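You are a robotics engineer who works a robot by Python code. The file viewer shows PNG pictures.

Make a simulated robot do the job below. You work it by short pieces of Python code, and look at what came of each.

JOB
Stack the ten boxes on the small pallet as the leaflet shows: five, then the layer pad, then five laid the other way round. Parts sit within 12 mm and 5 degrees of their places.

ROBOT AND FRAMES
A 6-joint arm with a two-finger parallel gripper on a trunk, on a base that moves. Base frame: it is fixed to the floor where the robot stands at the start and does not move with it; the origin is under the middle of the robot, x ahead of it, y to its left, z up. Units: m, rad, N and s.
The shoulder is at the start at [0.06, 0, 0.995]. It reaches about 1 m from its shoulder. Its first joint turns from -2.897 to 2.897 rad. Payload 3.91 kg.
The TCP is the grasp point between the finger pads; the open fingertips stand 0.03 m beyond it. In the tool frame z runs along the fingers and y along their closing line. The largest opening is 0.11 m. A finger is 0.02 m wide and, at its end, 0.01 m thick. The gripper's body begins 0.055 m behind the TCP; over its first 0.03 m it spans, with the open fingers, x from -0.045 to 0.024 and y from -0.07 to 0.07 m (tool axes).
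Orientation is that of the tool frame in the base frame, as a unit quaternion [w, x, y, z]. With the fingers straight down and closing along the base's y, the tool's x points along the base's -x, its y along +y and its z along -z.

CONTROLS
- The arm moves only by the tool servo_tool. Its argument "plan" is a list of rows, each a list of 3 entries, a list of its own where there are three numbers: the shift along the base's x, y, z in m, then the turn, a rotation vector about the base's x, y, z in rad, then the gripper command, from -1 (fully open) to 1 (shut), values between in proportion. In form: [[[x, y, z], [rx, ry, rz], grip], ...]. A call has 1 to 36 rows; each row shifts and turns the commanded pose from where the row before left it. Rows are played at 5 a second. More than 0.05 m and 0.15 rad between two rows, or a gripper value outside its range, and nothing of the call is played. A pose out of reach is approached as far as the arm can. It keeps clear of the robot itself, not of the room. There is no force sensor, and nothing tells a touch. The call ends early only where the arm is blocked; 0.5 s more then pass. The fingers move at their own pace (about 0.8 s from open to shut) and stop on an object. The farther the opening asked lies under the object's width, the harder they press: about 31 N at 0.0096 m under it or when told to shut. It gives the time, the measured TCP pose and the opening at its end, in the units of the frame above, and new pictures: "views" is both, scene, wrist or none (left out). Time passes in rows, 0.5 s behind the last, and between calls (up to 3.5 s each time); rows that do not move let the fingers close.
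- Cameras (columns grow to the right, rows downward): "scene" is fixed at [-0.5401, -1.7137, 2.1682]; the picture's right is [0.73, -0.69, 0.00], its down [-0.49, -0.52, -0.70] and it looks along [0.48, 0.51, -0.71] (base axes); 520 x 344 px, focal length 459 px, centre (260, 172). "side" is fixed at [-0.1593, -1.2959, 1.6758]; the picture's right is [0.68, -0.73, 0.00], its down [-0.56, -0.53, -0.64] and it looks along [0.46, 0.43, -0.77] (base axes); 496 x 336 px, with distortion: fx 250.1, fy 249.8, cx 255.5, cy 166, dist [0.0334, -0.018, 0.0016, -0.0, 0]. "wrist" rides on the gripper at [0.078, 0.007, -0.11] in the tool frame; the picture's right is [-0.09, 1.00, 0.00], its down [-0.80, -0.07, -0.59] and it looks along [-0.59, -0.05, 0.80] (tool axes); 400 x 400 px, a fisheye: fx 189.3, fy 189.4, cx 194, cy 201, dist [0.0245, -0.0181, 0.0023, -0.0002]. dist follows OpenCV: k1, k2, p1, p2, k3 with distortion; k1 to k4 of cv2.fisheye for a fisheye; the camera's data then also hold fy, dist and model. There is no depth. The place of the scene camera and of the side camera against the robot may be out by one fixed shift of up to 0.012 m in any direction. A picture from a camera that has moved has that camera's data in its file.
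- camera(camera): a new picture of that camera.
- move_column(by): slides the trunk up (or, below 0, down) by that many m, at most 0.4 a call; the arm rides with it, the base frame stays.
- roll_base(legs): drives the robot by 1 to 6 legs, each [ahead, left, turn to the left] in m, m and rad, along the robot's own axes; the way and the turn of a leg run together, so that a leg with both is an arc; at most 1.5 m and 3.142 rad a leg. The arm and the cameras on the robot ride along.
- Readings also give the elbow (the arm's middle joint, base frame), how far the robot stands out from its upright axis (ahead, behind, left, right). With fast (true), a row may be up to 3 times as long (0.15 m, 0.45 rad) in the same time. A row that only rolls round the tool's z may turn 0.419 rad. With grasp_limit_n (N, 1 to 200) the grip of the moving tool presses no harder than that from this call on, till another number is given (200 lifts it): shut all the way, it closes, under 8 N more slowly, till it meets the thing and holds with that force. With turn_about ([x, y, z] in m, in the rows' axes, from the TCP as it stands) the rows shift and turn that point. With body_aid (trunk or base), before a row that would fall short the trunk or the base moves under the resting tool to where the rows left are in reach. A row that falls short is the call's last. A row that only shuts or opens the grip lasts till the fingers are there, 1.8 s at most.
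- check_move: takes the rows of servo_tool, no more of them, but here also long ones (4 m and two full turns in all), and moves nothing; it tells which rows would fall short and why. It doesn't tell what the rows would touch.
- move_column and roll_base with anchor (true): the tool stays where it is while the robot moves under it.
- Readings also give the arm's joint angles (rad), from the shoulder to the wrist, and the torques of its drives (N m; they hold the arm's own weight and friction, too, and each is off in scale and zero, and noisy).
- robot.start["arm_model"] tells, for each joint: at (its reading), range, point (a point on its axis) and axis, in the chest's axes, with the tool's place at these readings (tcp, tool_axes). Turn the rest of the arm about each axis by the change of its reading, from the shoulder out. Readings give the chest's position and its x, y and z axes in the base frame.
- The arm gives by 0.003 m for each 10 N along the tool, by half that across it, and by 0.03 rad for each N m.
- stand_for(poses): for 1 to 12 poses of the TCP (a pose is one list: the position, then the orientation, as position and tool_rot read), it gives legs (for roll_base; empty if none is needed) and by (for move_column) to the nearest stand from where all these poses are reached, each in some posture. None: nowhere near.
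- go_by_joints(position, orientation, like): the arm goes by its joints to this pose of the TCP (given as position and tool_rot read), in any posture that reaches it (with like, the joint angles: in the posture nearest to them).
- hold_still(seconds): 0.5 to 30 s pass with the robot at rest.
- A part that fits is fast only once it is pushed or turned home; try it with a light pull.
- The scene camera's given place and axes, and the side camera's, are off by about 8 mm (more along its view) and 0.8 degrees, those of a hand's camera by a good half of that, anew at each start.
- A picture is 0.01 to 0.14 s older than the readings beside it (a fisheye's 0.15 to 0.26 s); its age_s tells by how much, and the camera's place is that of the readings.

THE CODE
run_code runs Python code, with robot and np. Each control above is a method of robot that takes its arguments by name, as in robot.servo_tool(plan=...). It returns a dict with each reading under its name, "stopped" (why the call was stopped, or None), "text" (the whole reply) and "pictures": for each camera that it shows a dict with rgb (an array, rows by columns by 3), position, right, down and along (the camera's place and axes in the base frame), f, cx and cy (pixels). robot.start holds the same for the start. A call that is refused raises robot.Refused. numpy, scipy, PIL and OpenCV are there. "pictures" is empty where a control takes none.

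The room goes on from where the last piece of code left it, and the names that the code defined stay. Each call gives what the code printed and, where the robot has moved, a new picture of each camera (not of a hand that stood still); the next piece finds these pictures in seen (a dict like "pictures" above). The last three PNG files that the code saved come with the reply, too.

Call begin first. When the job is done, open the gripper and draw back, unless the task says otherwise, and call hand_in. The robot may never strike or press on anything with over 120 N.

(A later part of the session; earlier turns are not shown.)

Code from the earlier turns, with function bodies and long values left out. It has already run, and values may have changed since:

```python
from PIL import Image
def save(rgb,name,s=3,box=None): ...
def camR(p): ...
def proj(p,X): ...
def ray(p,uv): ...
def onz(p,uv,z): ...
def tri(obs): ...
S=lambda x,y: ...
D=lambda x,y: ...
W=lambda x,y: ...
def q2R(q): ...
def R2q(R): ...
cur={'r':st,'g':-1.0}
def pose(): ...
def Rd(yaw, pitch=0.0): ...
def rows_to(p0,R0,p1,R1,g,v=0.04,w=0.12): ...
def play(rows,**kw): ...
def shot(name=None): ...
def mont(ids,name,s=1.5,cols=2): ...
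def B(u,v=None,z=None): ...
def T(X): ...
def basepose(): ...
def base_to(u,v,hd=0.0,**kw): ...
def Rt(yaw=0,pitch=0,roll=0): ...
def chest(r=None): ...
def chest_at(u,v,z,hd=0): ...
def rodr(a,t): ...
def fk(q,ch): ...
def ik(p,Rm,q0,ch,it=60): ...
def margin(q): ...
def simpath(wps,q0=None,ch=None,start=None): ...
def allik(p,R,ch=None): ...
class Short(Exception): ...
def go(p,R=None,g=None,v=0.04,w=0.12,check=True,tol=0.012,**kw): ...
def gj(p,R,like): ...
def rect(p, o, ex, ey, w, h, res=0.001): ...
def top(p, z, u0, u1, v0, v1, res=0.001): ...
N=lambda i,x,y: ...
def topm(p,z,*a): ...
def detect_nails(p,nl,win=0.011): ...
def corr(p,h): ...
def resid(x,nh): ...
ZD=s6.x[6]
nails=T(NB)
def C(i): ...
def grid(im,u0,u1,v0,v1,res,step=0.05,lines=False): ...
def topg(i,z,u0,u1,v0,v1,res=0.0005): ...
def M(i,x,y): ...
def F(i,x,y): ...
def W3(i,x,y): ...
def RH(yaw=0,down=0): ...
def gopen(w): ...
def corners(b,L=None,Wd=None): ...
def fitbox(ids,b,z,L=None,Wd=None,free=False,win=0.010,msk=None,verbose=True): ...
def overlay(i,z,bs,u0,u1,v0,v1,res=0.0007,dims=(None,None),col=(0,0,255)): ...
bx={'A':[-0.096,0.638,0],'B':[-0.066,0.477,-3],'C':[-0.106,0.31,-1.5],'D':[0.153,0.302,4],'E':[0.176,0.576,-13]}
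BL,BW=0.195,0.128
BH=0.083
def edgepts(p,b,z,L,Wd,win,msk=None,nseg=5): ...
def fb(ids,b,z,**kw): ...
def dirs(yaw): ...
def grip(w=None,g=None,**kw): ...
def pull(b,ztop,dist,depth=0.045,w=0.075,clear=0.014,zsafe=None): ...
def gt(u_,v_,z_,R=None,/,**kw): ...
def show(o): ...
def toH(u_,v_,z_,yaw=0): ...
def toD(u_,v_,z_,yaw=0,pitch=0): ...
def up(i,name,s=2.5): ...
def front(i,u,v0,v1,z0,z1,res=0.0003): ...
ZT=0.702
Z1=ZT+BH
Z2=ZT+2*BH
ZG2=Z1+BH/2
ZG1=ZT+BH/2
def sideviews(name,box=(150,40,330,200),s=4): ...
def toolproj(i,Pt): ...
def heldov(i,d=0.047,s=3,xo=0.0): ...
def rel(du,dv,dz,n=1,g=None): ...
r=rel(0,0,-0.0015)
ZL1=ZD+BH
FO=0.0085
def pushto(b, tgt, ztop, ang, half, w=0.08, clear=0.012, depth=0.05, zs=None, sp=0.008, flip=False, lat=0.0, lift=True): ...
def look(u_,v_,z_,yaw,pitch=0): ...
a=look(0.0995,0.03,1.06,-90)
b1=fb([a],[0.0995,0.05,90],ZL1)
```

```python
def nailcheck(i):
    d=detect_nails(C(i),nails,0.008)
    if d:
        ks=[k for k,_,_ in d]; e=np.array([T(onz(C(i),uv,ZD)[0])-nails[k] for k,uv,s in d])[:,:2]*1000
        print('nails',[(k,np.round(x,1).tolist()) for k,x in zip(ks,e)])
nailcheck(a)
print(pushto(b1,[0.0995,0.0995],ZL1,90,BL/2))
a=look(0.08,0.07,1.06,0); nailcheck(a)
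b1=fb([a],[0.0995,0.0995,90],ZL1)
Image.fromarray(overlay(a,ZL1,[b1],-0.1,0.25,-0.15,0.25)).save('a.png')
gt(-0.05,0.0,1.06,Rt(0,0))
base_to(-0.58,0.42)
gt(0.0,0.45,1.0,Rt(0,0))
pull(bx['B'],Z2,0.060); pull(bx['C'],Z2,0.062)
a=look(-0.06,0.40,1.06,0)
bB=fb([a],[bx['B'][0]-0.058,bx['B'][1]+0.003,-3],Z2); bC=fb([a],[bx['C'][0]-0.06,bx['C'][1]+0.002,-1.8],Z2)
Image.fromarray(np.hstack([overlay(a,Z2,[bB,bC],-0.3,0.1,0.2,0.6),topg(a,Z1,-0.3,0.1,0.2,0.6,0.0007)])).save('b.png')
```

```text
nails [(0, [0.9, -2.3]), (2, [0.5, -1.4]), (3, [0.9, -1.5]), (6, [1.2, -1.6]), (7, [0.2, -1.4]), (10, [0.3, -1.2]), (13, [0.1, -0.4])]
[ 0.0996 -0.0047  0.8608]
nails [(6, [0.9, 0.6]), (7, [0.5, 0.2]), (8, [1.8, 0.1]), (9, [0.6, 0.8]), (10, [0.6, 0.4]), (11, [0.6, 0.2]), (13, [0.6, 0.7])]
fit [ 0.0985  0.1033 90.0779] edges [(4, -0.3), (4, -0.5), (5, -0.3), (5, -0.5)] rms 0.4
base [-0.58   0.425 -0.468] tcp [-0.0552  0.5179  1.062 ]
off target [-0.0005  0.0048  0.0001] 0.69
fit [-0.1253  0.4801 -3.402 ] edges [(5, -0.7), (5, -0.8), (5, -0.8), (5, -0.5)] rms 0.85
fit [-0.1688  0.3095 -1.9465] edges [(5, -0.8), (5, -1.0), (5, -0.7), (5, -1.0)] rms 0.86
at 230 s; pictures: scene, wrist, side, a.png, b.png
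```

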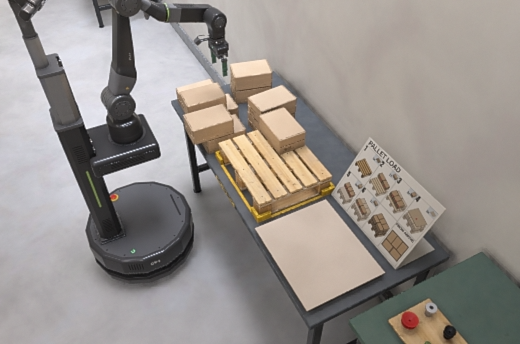

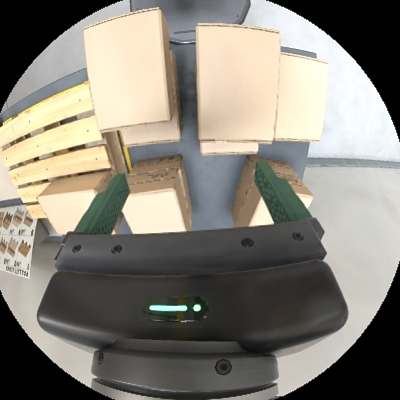

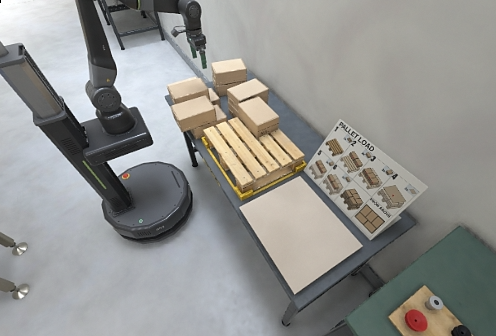

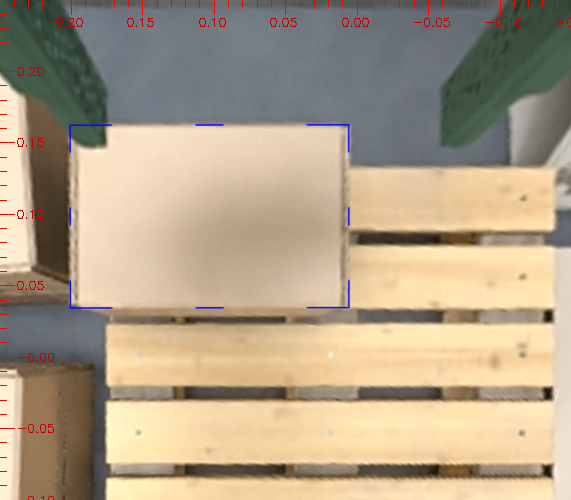

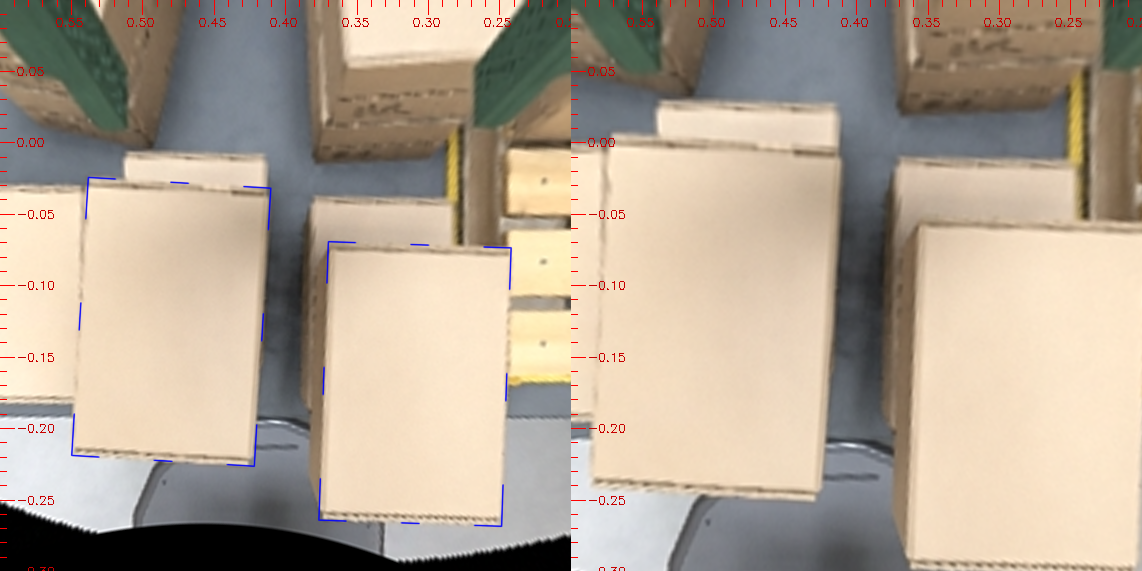

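```python
FO=0.010
def pick(b,zc,d=0.047,zl=0.99,basev=None,baseu=None):
    e,n=dirs(b[2]); c=np.array(b[:2]); pg=c-e*(BL/2+0.03-d); pre=pg-e*(d+0.025); R=RH(b[2])
    if cur['r']['joint angles'][5]>0:
        p=T(pose()[0]); bu,bv,_=basepose(); gt(bu+0.52,bv,max(1.05,p[2]),Rt(0,0),g=-1)
        base_to(baseu or max(-0.92,pg[0]-0.69),basev if basev is not None else pg[1]-0.10)
        toH(min(pre[0],-0.33),pre[1],1.02,b[2])
    gt(*pre,max(zc,0.95),R,g=-1); gt(*pre,zc,R); gt(*(pre+e*0.012),zc,R)
    gt(*pg,zc,R,v=0.015); t0=cur['r']['joint torques'][5]
    w=grip(g=1.0)
    if not 0.080<w<0.088: raise Short('width %f'%w)
    gt(*pg,zc+0.02,R,v=0.007); i=shot(); t1=cur['r']['joint torques'][5]
    print('picked: w',cur['r']['width'],'torque',t0,t1)
    if not (0.080<cur['r']['width']<0.087) or t1-t0>-1.5: raise Short('not held')
    gt(*pg,zl,R,v=0.02)
    return i
def setdown(u_,v_,zsup,yaw,j,back=0.072,hh=None,thr=1.3,down=0):
    R=RH(yaw); zc=zsup+(BH/2 if hh is None else hh); e,n=dirs(yaw)
    gt(u_,v_,zc+0.03,R,v=0.02); gt(u_,v_,zc+0.006,R,v=0.006); t0=cur['r']['joint torques'][j]; log=[]
    for k in range(7):
        r=rel(0,0,-0.002); log.append((round(T(r['position'])[2],4),round(r['joint torques'][j]-t0,2)))
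        if abs(r['joint torques'][j]-t0)>thr: break
    else: raise Short('no contact %s'%log)
    print('set',log,T(pose()[0]))
    grip(g=-1.0); p=np.array([u_,v_])-e*back
    gt(*p,zc,R,v=0.015)
    return p
i=pick(bB,ZG2)
gt(-0.22,basepose()[1]+0.2,0.99,RH(90),v=0.02,w=0.06)
base_to(-0.92,-0.52); base_to(-0.62,-0.52)
gt(0.0995,-0.238,0.99,RH(90),v=0.02); gt(0.0995,-0.238,0.90,RH(90),v=0.02); a=shot()
Image.fromarray(np.hstack([heldov(i),heldov(a)])).save('a.png')
```

```text
base [-0.899  0.39  -0.697] tcp [-0.3764  0.3845  1.059 ]
gj [-0.3295  0.4892  1.0193] [-0.534, 0.616, 0.0, 1.976, 0.656, -1.121, 1.244]
picked: w 0.0839 torque -0.97 -3.16
base [-0.917 -0.498  0.506] tcp [-0.2418 -0.286   0.9894]
base [-0.615 -0.52   0.162] tcp [ 0.0596 -0.309   0.9874]
at 264 s; pictures: scene, wrist, side, a.png
```

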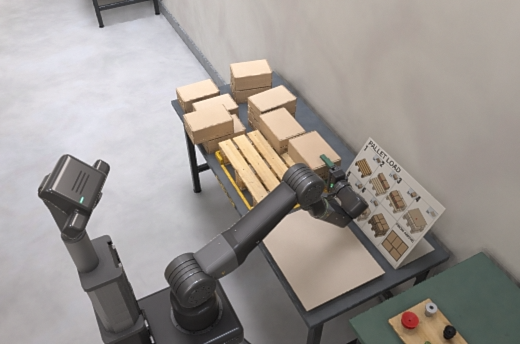

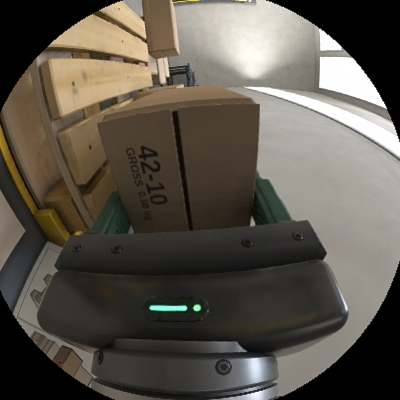

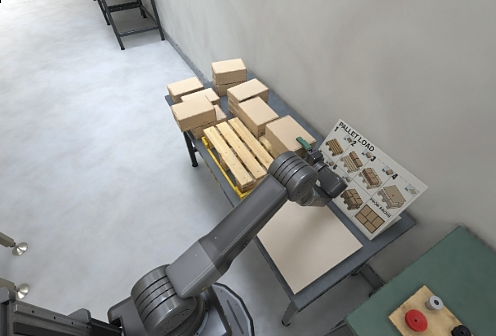

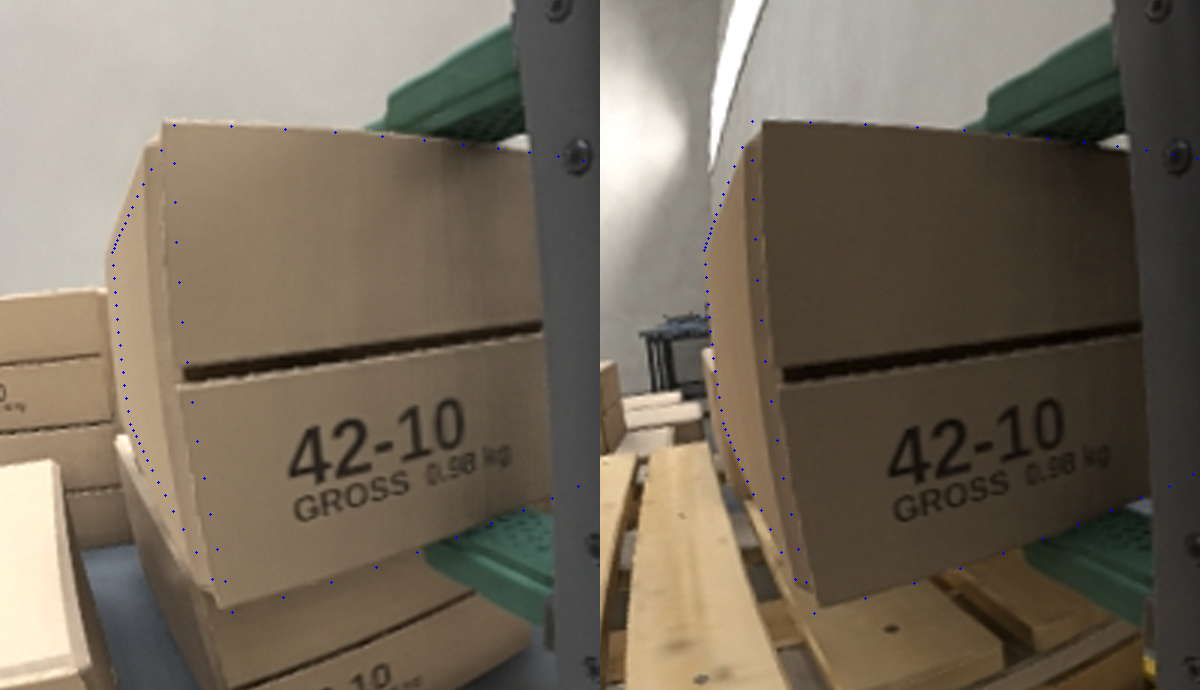

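```python
p=setdown(0.0995,-0.238,ZD,90,4)
gt(0.02,-0.33,1.05,RH(90))
toD(0.0,-0.33,1.08,-90)
base_to(-0.58,-0.10)
a=look(0.0995,-0.17,1.06,-90)
b2=fb([a],[0.0995,-0.1575,90],ZL1); nailcheck(a)
if abs(b2[0]-0.0995)<0.004 and abs(b2[2]-90)<2:
    print(pushto(b2,[b2[0],-0.0985],ZL1,90,BL/2))
a=look(0.08,0.0,1.08,0); nailcheck(a)
b1=fb([a],b1,ZL1); b2=fb([a],[0.0995,-0.0985,90],ZL1)
Image.fromarray(overlay(a,ZL1,[b1,b2],-0.1,0.25,-0.25,0.25,0.0005)).save('a.png')
```

```text
set [(np.float64(0.8411), -0.22), (np.float64(0.8395), -0.16), (np.float64(0.8371), -0.12), (np.float64(0.8367), -0.92), (np.float64(0.8362), -2.26)] [ 0.1004 -0.2405  0.8362]
gj [-0.0003 -0.329   1.0806] [-0.442, 0.668, 0.0, 0.977, -0.002, 1.496, 2.018]
base [-0.579 -0.097  0.105] tcp [0.0363 0.0931 1.081 ]
fit [ 0.0987 -0.162  89.1654] edges [(5, -2.1), (5, -0.5), (5, -0.6), (5, -1.1)] rms 1.36
nails [(1, [0.9, 0.9]), (4, [0.8, 0.9]), (7, [1.0, -0.2]), (8, [0.5, -0.5]), (10, [0.6, -0.5]), (11, [-0.0, -0.7]), (14, [-0.5, -0.7])]
[ 0.0995 -0.2063  0.8576]
nails [(1, [1.6, 1.2]), (4, [2.1, -2.1]), (6, [1.9, 0.7]), (7, [1.2, 1.0]), (8, [1.5, 0.6]), (9, [2.4, 1.0]), (10, [1.5, 0.9]), (11, [1.3, 0.9]), (12, [1.3, 1.0]), (13, [2.1, 1.5]), (14, [1.7, 1.5])]
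fit [ 0.0993  0.1038 89.7899] edges [(2, -0.6), (5, -0.9), (5, -0.3), (5, -0.9)] rms 0.74
fit [ 0.098  -0.0982 89.8882] edges [(3, -0.5), (5, -0.9), (5, -0.2), (5, -0.8)] rms 0.68
at 295 s; pictures: scene, wrist, side, a.png
```

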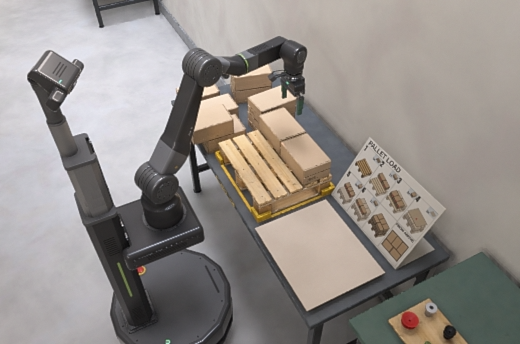

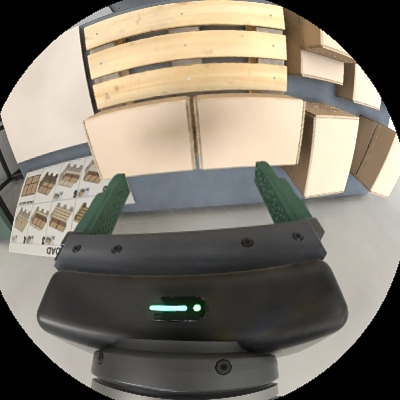

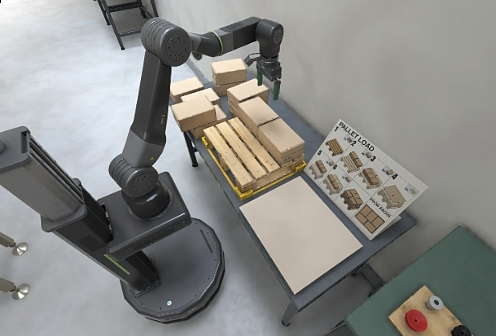

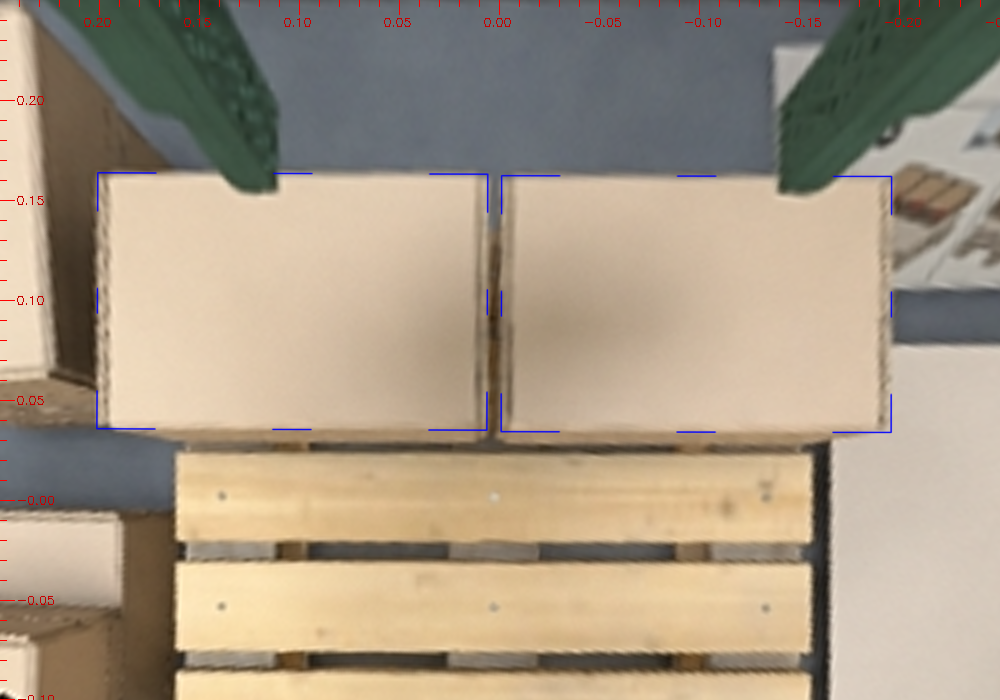

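```python
i=pick(bC,ZG2,d=0.043)
gt(-0.25,basepose()[1]+0.08,0.99,RH(0),v=0.02)
base_to(-0.90,-0.08)
gt(-0.2055,0.0,0.99,RH(0),v=0.02); gt(-0.2055,0.0,0.875,RH(0),v=0.02); a=shot()
Image.fromarray(np.hstack([heldov(i,0.043),heldov(a,0.043)])).save('a.png')
p=setdown(-0.2055,0.0,ZD,0,5)
gt(-0.30,0.0,1.02,RH(0))
toD(-0.32,-0.02,1.06,0)
base_to(-0.66,0.0)
a=look(-0.08,0.0,1.06,0); nailcheck(a)
b3=fb([a],[-0.121,0,0],ZL1)
Image.fromarray(overlay(a,ZL1,[b1,b2,b3],-0.25,0.2,-0.25,0.25,0.0007)).save('b.png')
```

```text
base [-0.924  0.208  0.563] tcp [-0.4003  0.2163  1.0827]
gj [-0.3304  0.3153  1.0196] [-0.478, 0.637, 0.0, 1.923, 0.606, -1.072, 1.255]
picked: w 0.0838 torque -1.06 -3.19
base [-0.895 -0.083  0.334] tcp [-0.2274  0.0027  0.9895]
set [(np.float64(0.8414), -0.07), (np.float64(0.84), 0.04), (np.float64(0.8381), -0.02), (np.float64(0.8382), 0.7), (np.float64(0.8379), 2.25)] [-0.2049  0.0011  0.8379]
gj [-0.3209 -0.0202  1.0613] [-0.223, 0.527, 0.0, 1.257, 0.0, 1.358, 0.239]
base [-0.667  0.007  1.079] tcp [-0.0871  0.0677  1.0602]
nails [(11, [0.2, -0.9]), (12, [0.2, -0.1]), (14, [0.0, -0.6])]
fit [-0.1189  0.0001  0.1744] edges [(5, -1.5), (5, -0.7), (5, -0.6), (5, -0.8)] rms 1.43
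at 334 s; pictures: scene, wrist, side, a.png, b.png
```

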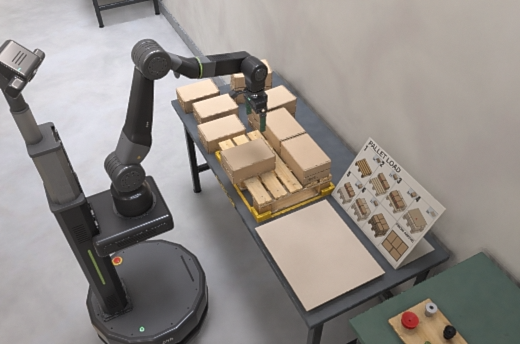

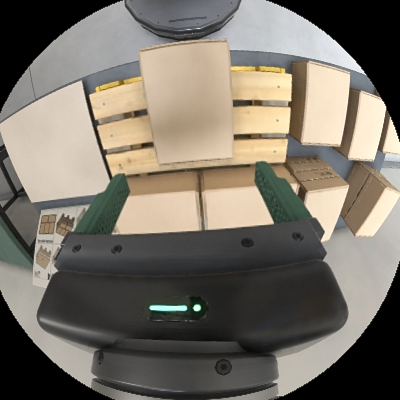

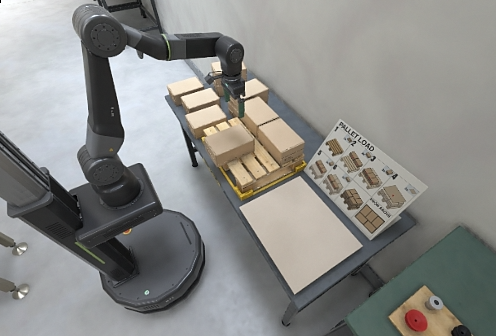

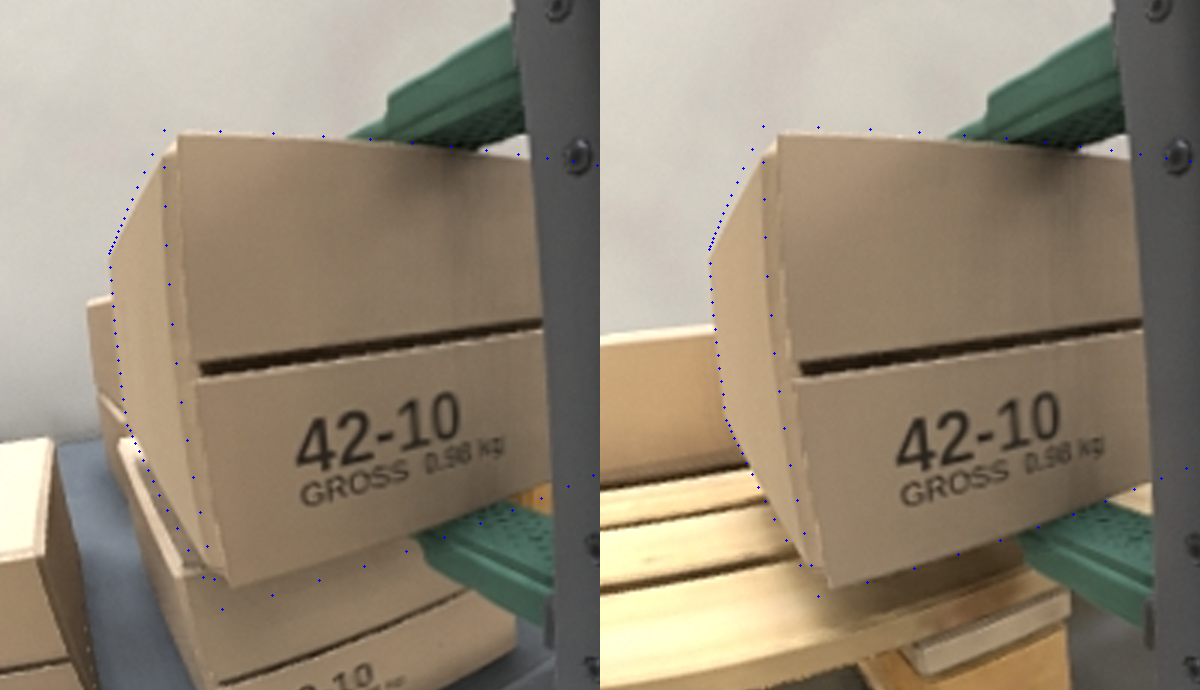

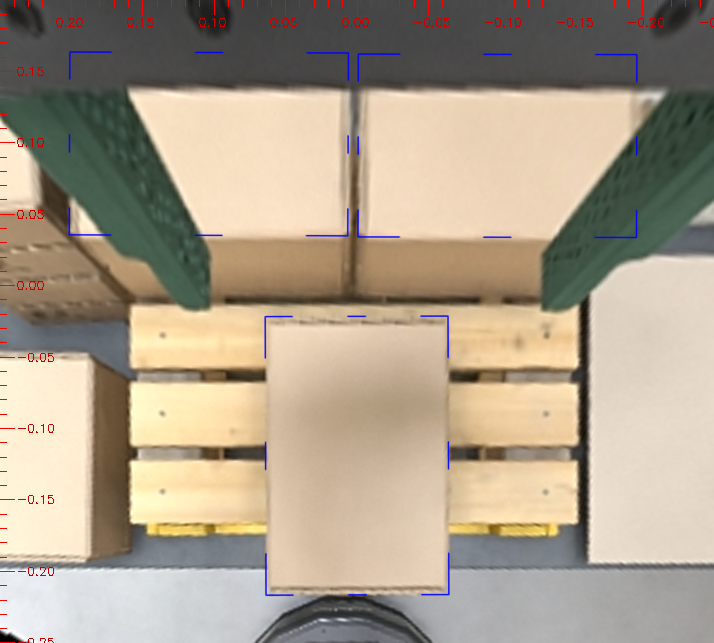

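```python
print(pushto(b3,[-0.0665,b3[1]],ZL1,0,BL/2,flip=True))
a=look(-0.04,0.0,1.06,0); nailcheck(a)
b3=fb([a],[-0.066,0,0],ZL1)
base_to(-0.60,0.42)
c=look(-0.08,0.58,1.0,0); d=look(-0.08,0.38,1.0,0)
lo={'A':fb([c],[-0.10,0.64,0],Z1),'B':fb([c,d],[-0.068,0.477,-1],Z1),'C':fb([d],[-0.109,0.309,0],Z1)}
Image.fromarray(overlay(a,ZL1,[b1,b2,b3],-0.25,0.2,-0.25,0.25,0.0007)).save('a.png')
Image.fromarray(np.hstack([overlay(i,Z1,list(lo.values()),-0.27,0.12,0.2,0.76,0.0008) for i in (c,d)])).save('b.png')
Image.fromarray(np.vstack([topg(i,ZT,-0.28,-0.15,0.15,0.76,0.0005) for i in (c,d)])).save('c.png')
```

```text
[-0.1745 -0.0005  0.8599]
nails [(6, [0.2, -0.1]), (8, [1.0, -0.3]), (9, [0.1, 0.4]), (11, [-0.2, -0.2]), (12, [0.2, 0.1]), (14, [0.2, 0.2])]
fit [-0.0651 -0.001  -0.3536] edges [(5, -1.8), (5, -0.7), (5, -1.0), (5, -0.8)] rms 1.42
base [-0.6    0.422  0.334] tcp [0.0272 0.4078 1.0581]
fit [-0.0988  0.6395 -1.412 ] edges [(5, -0.9), (4, -1.4), (5, -1.0), (5, -0.7)] rms 1.55
fit [-0.0692  0.4778 -1.0715] edges [(9, 1.2), (5, -2.5), (9, 1.0), (10, -0.5)] rms 1.56
fit [-0.1091  0.3095 -0.8665] edges [(5, -0.5), (5, -1.0), (5, -0.4), (5, -1.2)] rms 0.9
at 352 s; pictures: scene, wrist, side, a.png, b.png, c.png
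```

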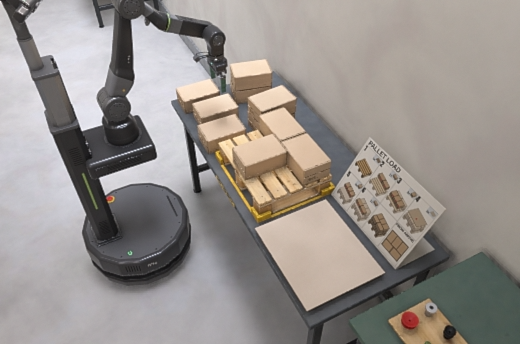

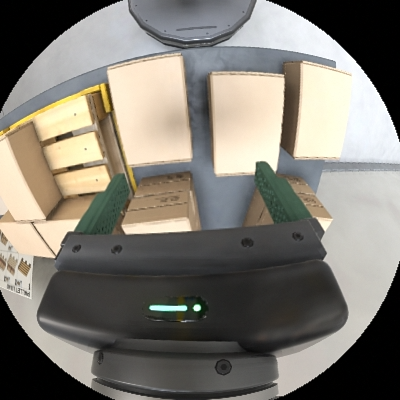

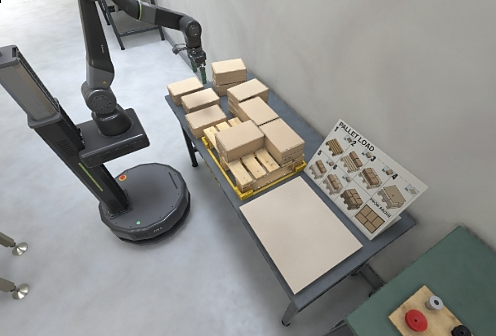

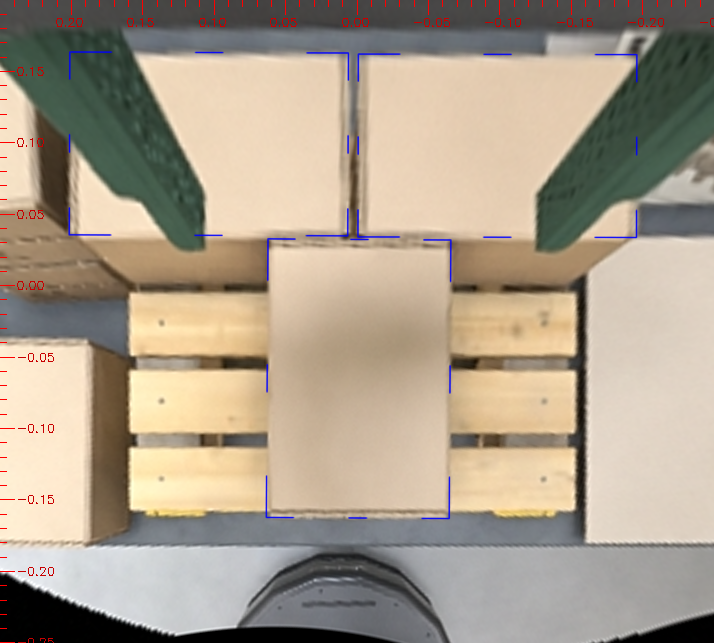

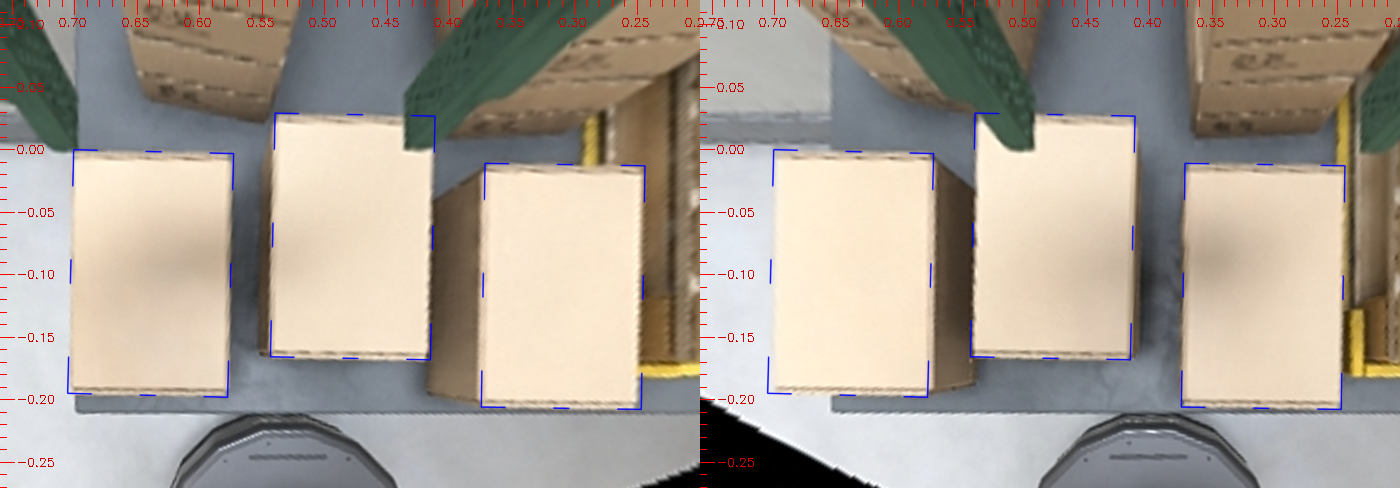

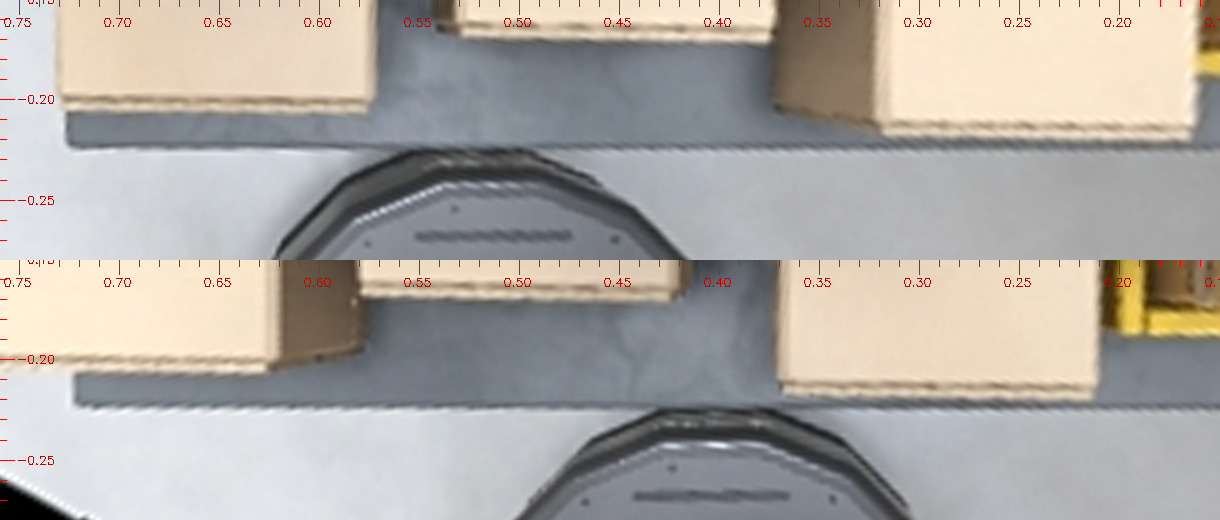

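```python
def leanpull(b,ztop,dist,w=0.06,pitch=30):
    e,n=dirs(b[2]); R=Rt(b[2],pitch); th=np.radians(pitch)
    tip=np.array(b[:2])+e*(BL/2+0.0243+0.008); p=tip-e*0.03*np.sin(th); z=ztop-0.022+0.03*np.cos(th)
    gt(*p,0.94,R,g=gopen(w)); gt(*p,z+0.035,R,v=0.025); gt(*p,z,R,v=0.012)
    p2=p-e*(0.008+dist); gt(*p2,z,R,v=0.008); gt(*(p2+e*0.008),z,R); gt(*(p2+e*0.008),0.94,R)
    return [b[0]-e[0]*dist,b[1]-e[1]*dist,b[2]]
base_to(-0.78,0.48)
lo['A'][2]=-0.5
b=leanpull(lo['A'],Z1,0.04)
c=look(-0.08,0.60,1.0,0); lo['A']=fb([c],b,Z1)
Image.fromarray(overlay(c,Z1,list(lo.values()),-0.27,0.12,0.2,0.76,0.0008)).save('a.png')
```

```text
base [-0.775  0.483  0.22 ] tcp [-0.2609  0.4372  0.9976]
fit [-0.1388  0.6403 -0.6873] edges [(5, -0.5), (5, -1.5), (5, -0.3), (5, -1.5)] rms 1.46
at 365 s; pictures: scene, wrist, side, a.png
```

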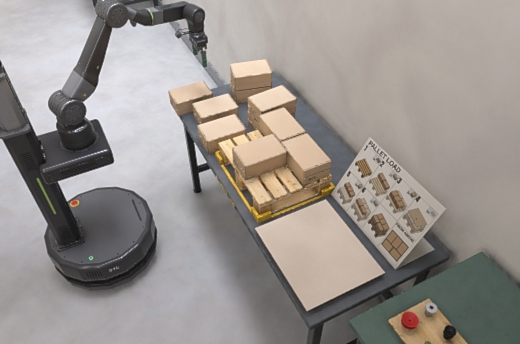

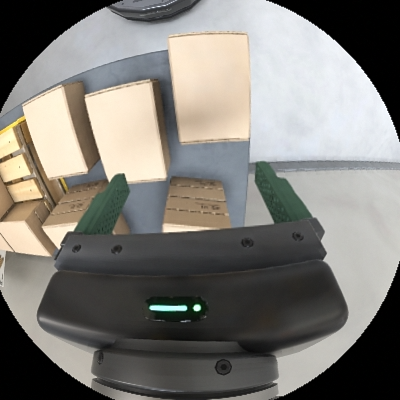

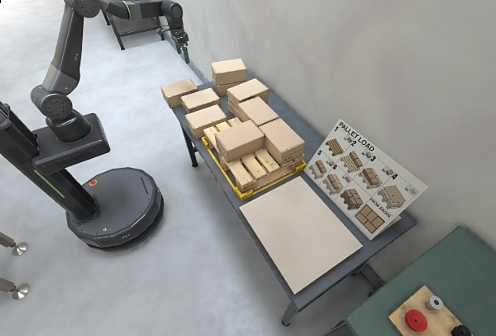

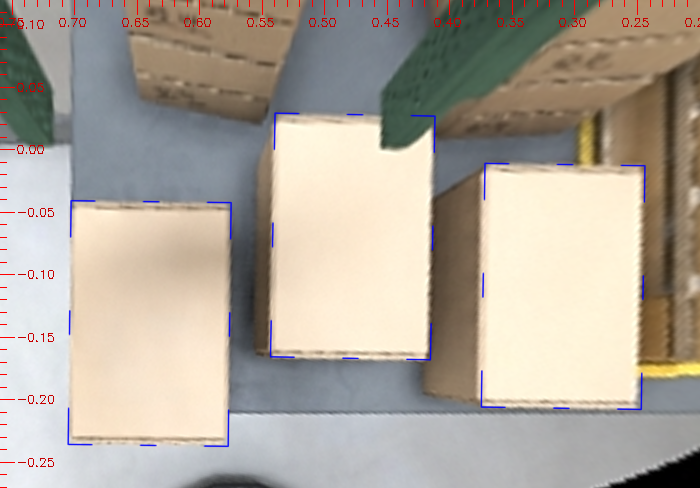

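```python
lo['B']=leanpull(lo['B'],Z1,0.065); lo['C']=leanpull(lo['C'],Z1,0.04)
d=look(-0.10,0.39,1.0,0)
lo['B']=fb([d],lo['B'],Z1); lo['C']=fb([d],lo['C'],Z1)
for k in 'CBA':
    b=lo[k]; pushto(b,[-0.181,b[1]],Z1,180,BL/2,zs=0.94,w=0.07); lo[k]=[-0.181,b[1],0]
c=look(-0.13,0.58,1.02,0); d=look(-0.13,0.38,1.02,0)
lo={'A':fb([c],lo['A'],Z1),'B':fb([c,d],lo['B'],Z1),'C':fb([d],lo['C'],Z1)}
Image.fromarray(np.hstack([overlay(i,Z1,list(lo.values()),-0.32,0.05,0.2,0.76,0.0008) for i in (c,d)])).save('b.png')
```

```text
off target [-0.0012  0.0005 -0.0049] 0.28
off target [-0.0017 -0.0032  0.0018] 0.32
fit [-0.1306  0.4801 -1.4147] edges [(5, -0.1), (3, -2.3), (5, -0.4), (5, -0.4)] rms 1.03
fit [-0.1495  0.3132 -1.4077] edges [(5, -0.5), (5, -1.5), (5, -0.5), (5, -1.5)] rms 1.14
off target [ 0.0058 -0.0014  0.0011] 0.25
off target [ 0.0035 -0.0055  0.0022] 0.11
fit [-0.1825  0.6406 -0.363 ] edges [(5, -0.5), (5, -1.2), (5, -2.2), (5, -1.3)] rms 1.82
fit [-0.1811  0.4781 -0.4538] edges [(10, -0.4), (10, -1.3), (10, -0.2), (10, -1.3)] rms 1.21
fit [-0.1831  0.3109 -0.2516] edges [(5, -0.5), (5, -1.5), (5, -0.5), (5, -1.3)] rms 1.14
at 416 s; pictures: scene, wrist, side, b.png
```

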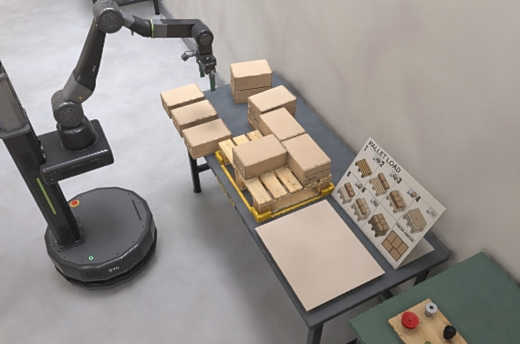

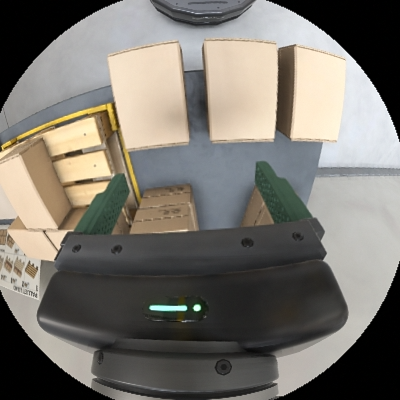

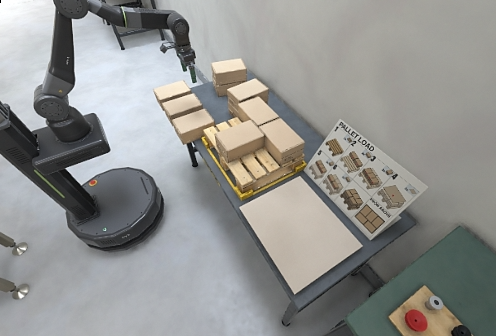

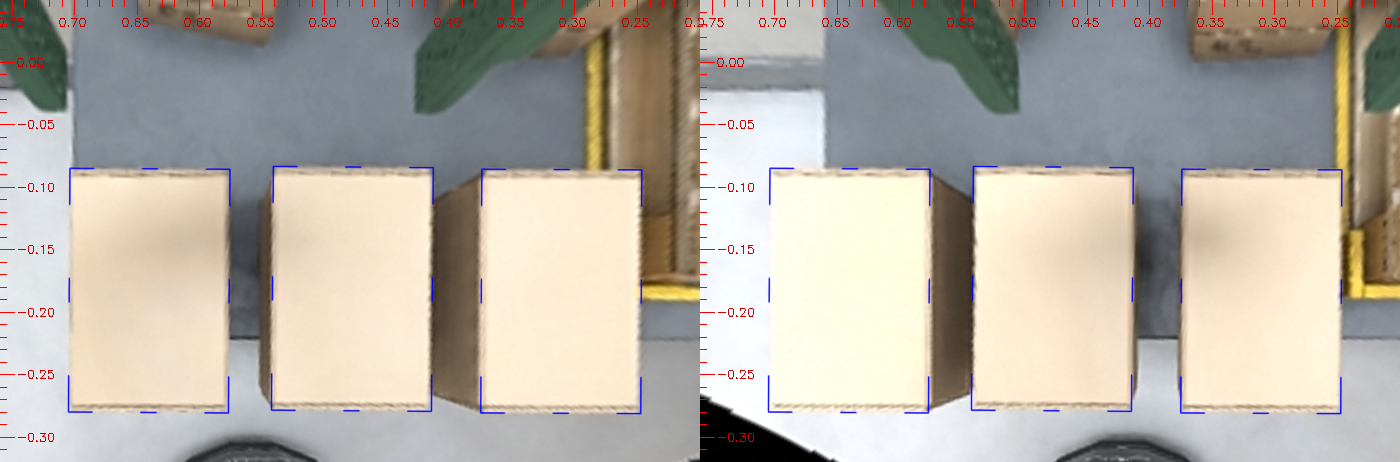

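```python
def frontplace(vt,zsup,uedge,d=0.044,zl=0.99,basev=None):
    ut=uedge-0.0065-0.03
    gt(-0.25,basepose()[1]+0.08,zl,RH(0),v=0.02)
    base_to(-0.90,vt-0.08 if basev is None else basev)
    gt(ut,vt,zl,RH(0),v=0.02); gt(ut,vt,zsup+BH/2+0.10,RH(0),v=0.02); a=shot()
    return ut,a
i=pick(lo['C'],ZG1,d=0.044)
ut,a=frontplace(-0.140,ZD,-0.169)
Image.fromarray(np.hstack([heldov(i,0.044),heldov(a,0.044)])).save('a.png')
```

```text
base [-0.927  0.21   0.563] tcp [-0.4041  0.2147  1.0506]
gj [-0.3357  0.312   1.02  ] [-0.454, 0.635, 0.0, 1.95, 0.534, -1.08, 1.3]
picked: w 0.0838 torque -0.96 -3.35
base [-0.898 -0.221  0.563] tcp [-0.22   -0.1416  0.9883]
off target [-0.0014 -0.0029 -0.0032] 0.3
off target [0.0011 0.0047 0.0018] 0.19
at 440 s; pictures: scene, wrist, side, a.png
```

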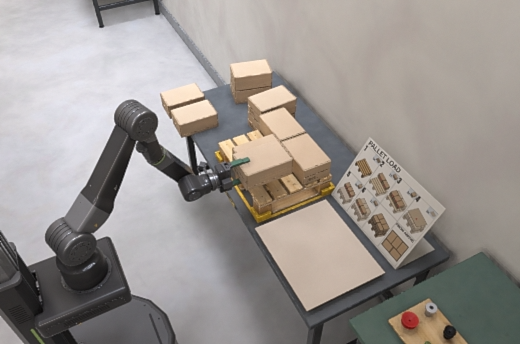

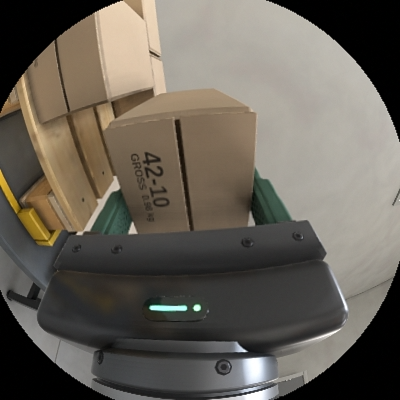

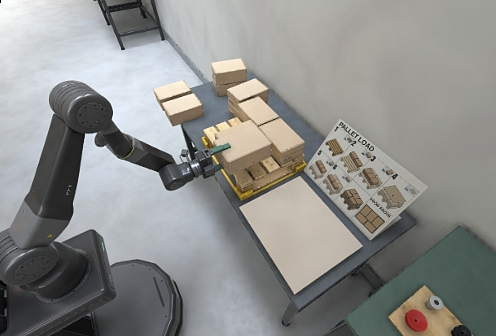

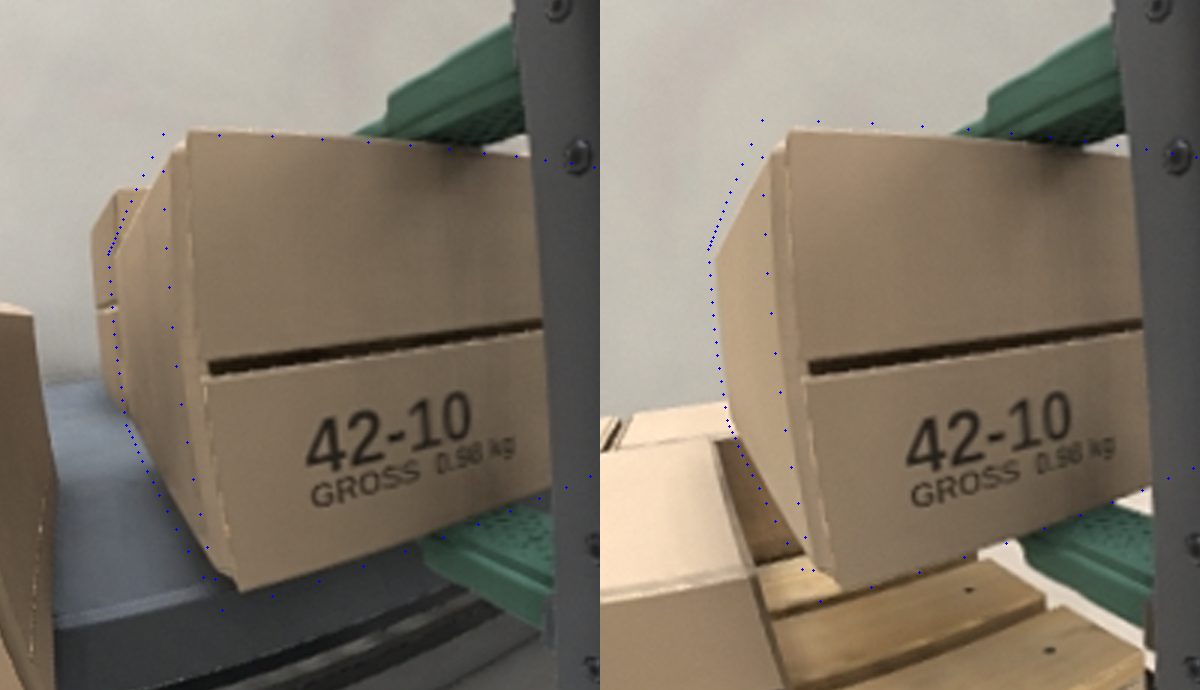

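```python
_go0=go
def go(p,R=None,g=None,v=0.04,w=0.12,**kw):
    r=_go0(p,R,g,v,w,**kw)
    if np.linalg.norm(pose()[0]-np.asarray(p))>0.0022: cur['r']=robot.hold_still(seconds=0.7)
    return cur['r']
print(T(pose()[0]))
gt(ut,-0.138,0.93,RH(0),v=0.02); print(T(pose()[0]))
p=setdown(ut,-0.138,ZD,0,5)
gt(-0.30,-0.138,1.02,RH(0))
toD(-0.32,-0.15,1.06,0)
base_to(-0.66,-0.12)
a=look(-0.08,-0.12,1.06,0); nailcheck(a)
b4=fb([a],[-0.12,-0.141,0],ZL1); b3=fb([a],b3,ZL1)
Image.fromarray(overlay(a,ZL1,[b1,b2,b3,b4],-0.25,0.2,-0.25,0.25,0.0007)).save('b.png')
```

```text
[-0.2056 -0.1376  0.9401]
[-0.2038 -0.1391  0.9293]
set [(np.float64(0.8414), -0.05), (np.float64(0.8386), 0.04), (np.float64(0.8381), 1.03), (np.float64(0.838), 1.6)] [-0.2054 -0.1371  0.838 ]
gj [-0.3196 -0.1494  1.0603] [-0.25, 0.534, 0.0, 1.248, 0.0, 1.361, 0.262]
base [-0.66  -0.119  0.563] tcp [-0.0809 -0.0497  1.0597]
fit [-0.1228 -0.1398 -0.6018] edges [(5, -2.1), (5, -0.7), (5, -0.3), (5, -1.0)] rms 1.32
fit [-0.0647 -0.0033 -0.0365] edges [(5, -0.3), (1, -1.3), (4, -1.0), (5, -0.2)] rms 0.8
at 459 s; pictures: scene, wrist, side, b.png
```

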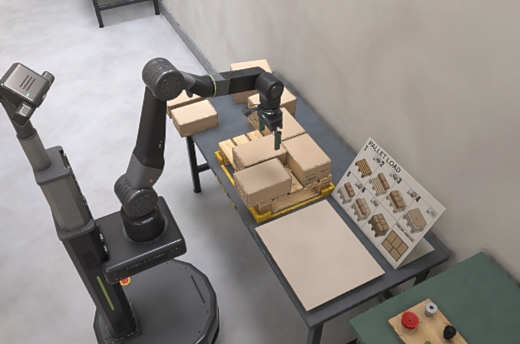

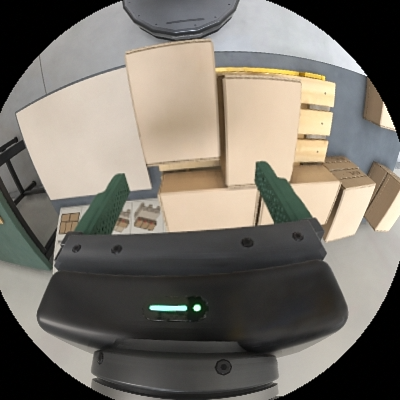

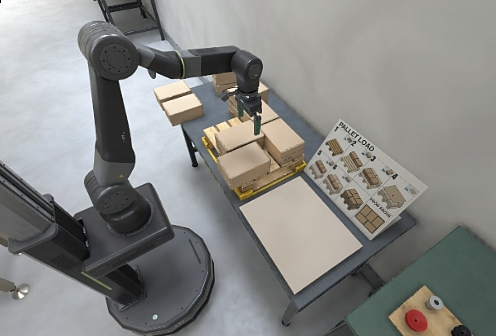

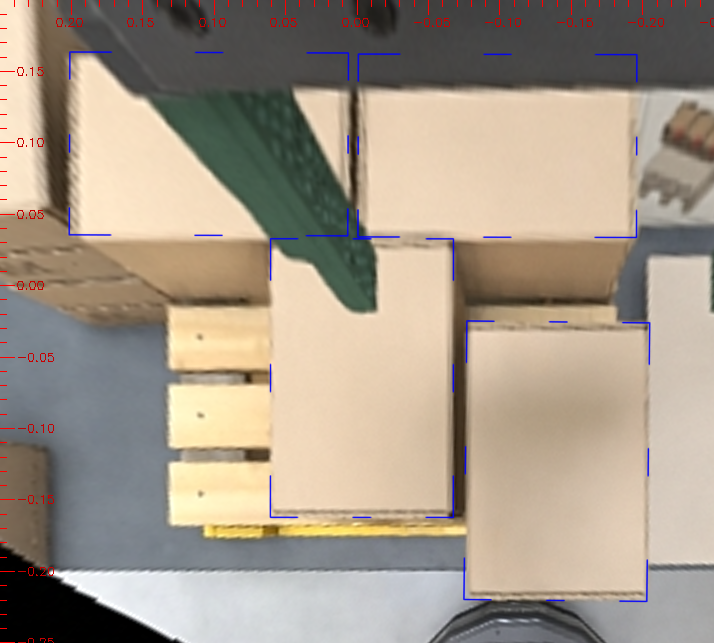

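```python
print(pushto(b4,[-0.0665,b4[1]],ZL1,0,BL/2,flip=True))
gt(-0.12,-0.2,0.96,Rt(-45,0))
print(pushto([-0.066,b4[1]],[-0.066,-0.1325],ZL1,90,BW/2,w=0.10))
a=look(-0.04,-0.10,1.06,0); nailcheck(a)
b4=fb([a],[-0.066,-0.132,0],ZL1)
Image.fromarray(overlay(a,ZL1,[b1,b2,b3,b4],-0.25,0.2,-0.25,0.25,0.0007)).save('b.png')
i=pick(lo['B'],ZG1,d=0.044)
ut,a=frontplace(0.139,ZD,-0.169)
Image.fromarray(np.hstack([heldov(i,0.044),heldov(a,0.044)])).save('a.png')
```

```text
[-0.1749 -0.1398  0.8569]
off target [ 0.004  -0.0004  0.0004] 0.31
[-0.0651 -0.2081  0.86  ]
fit [-0.0689 -0.1321 -0.6654] edges [(5, -2.8), (5, -1.3), (5, -1.6), (5, -1.2)] rms 1.8
base [-0.917  0.379  0.449] tcp [-0.3958  0.3793  1.0573]
gj [-0.3347  0.4789  1.0201] [-0.469, 0.628, 0.0, 1.969, 0.548, -1.096, 1.299]
picked: w 0.0836 torque -0.95 -3.32
base [-0.905  0.067  0.506] tcp [-0.2349  0.1466  0.9886]
at 507 s; pictures: scene, wrist, side, b.png, a.png
```

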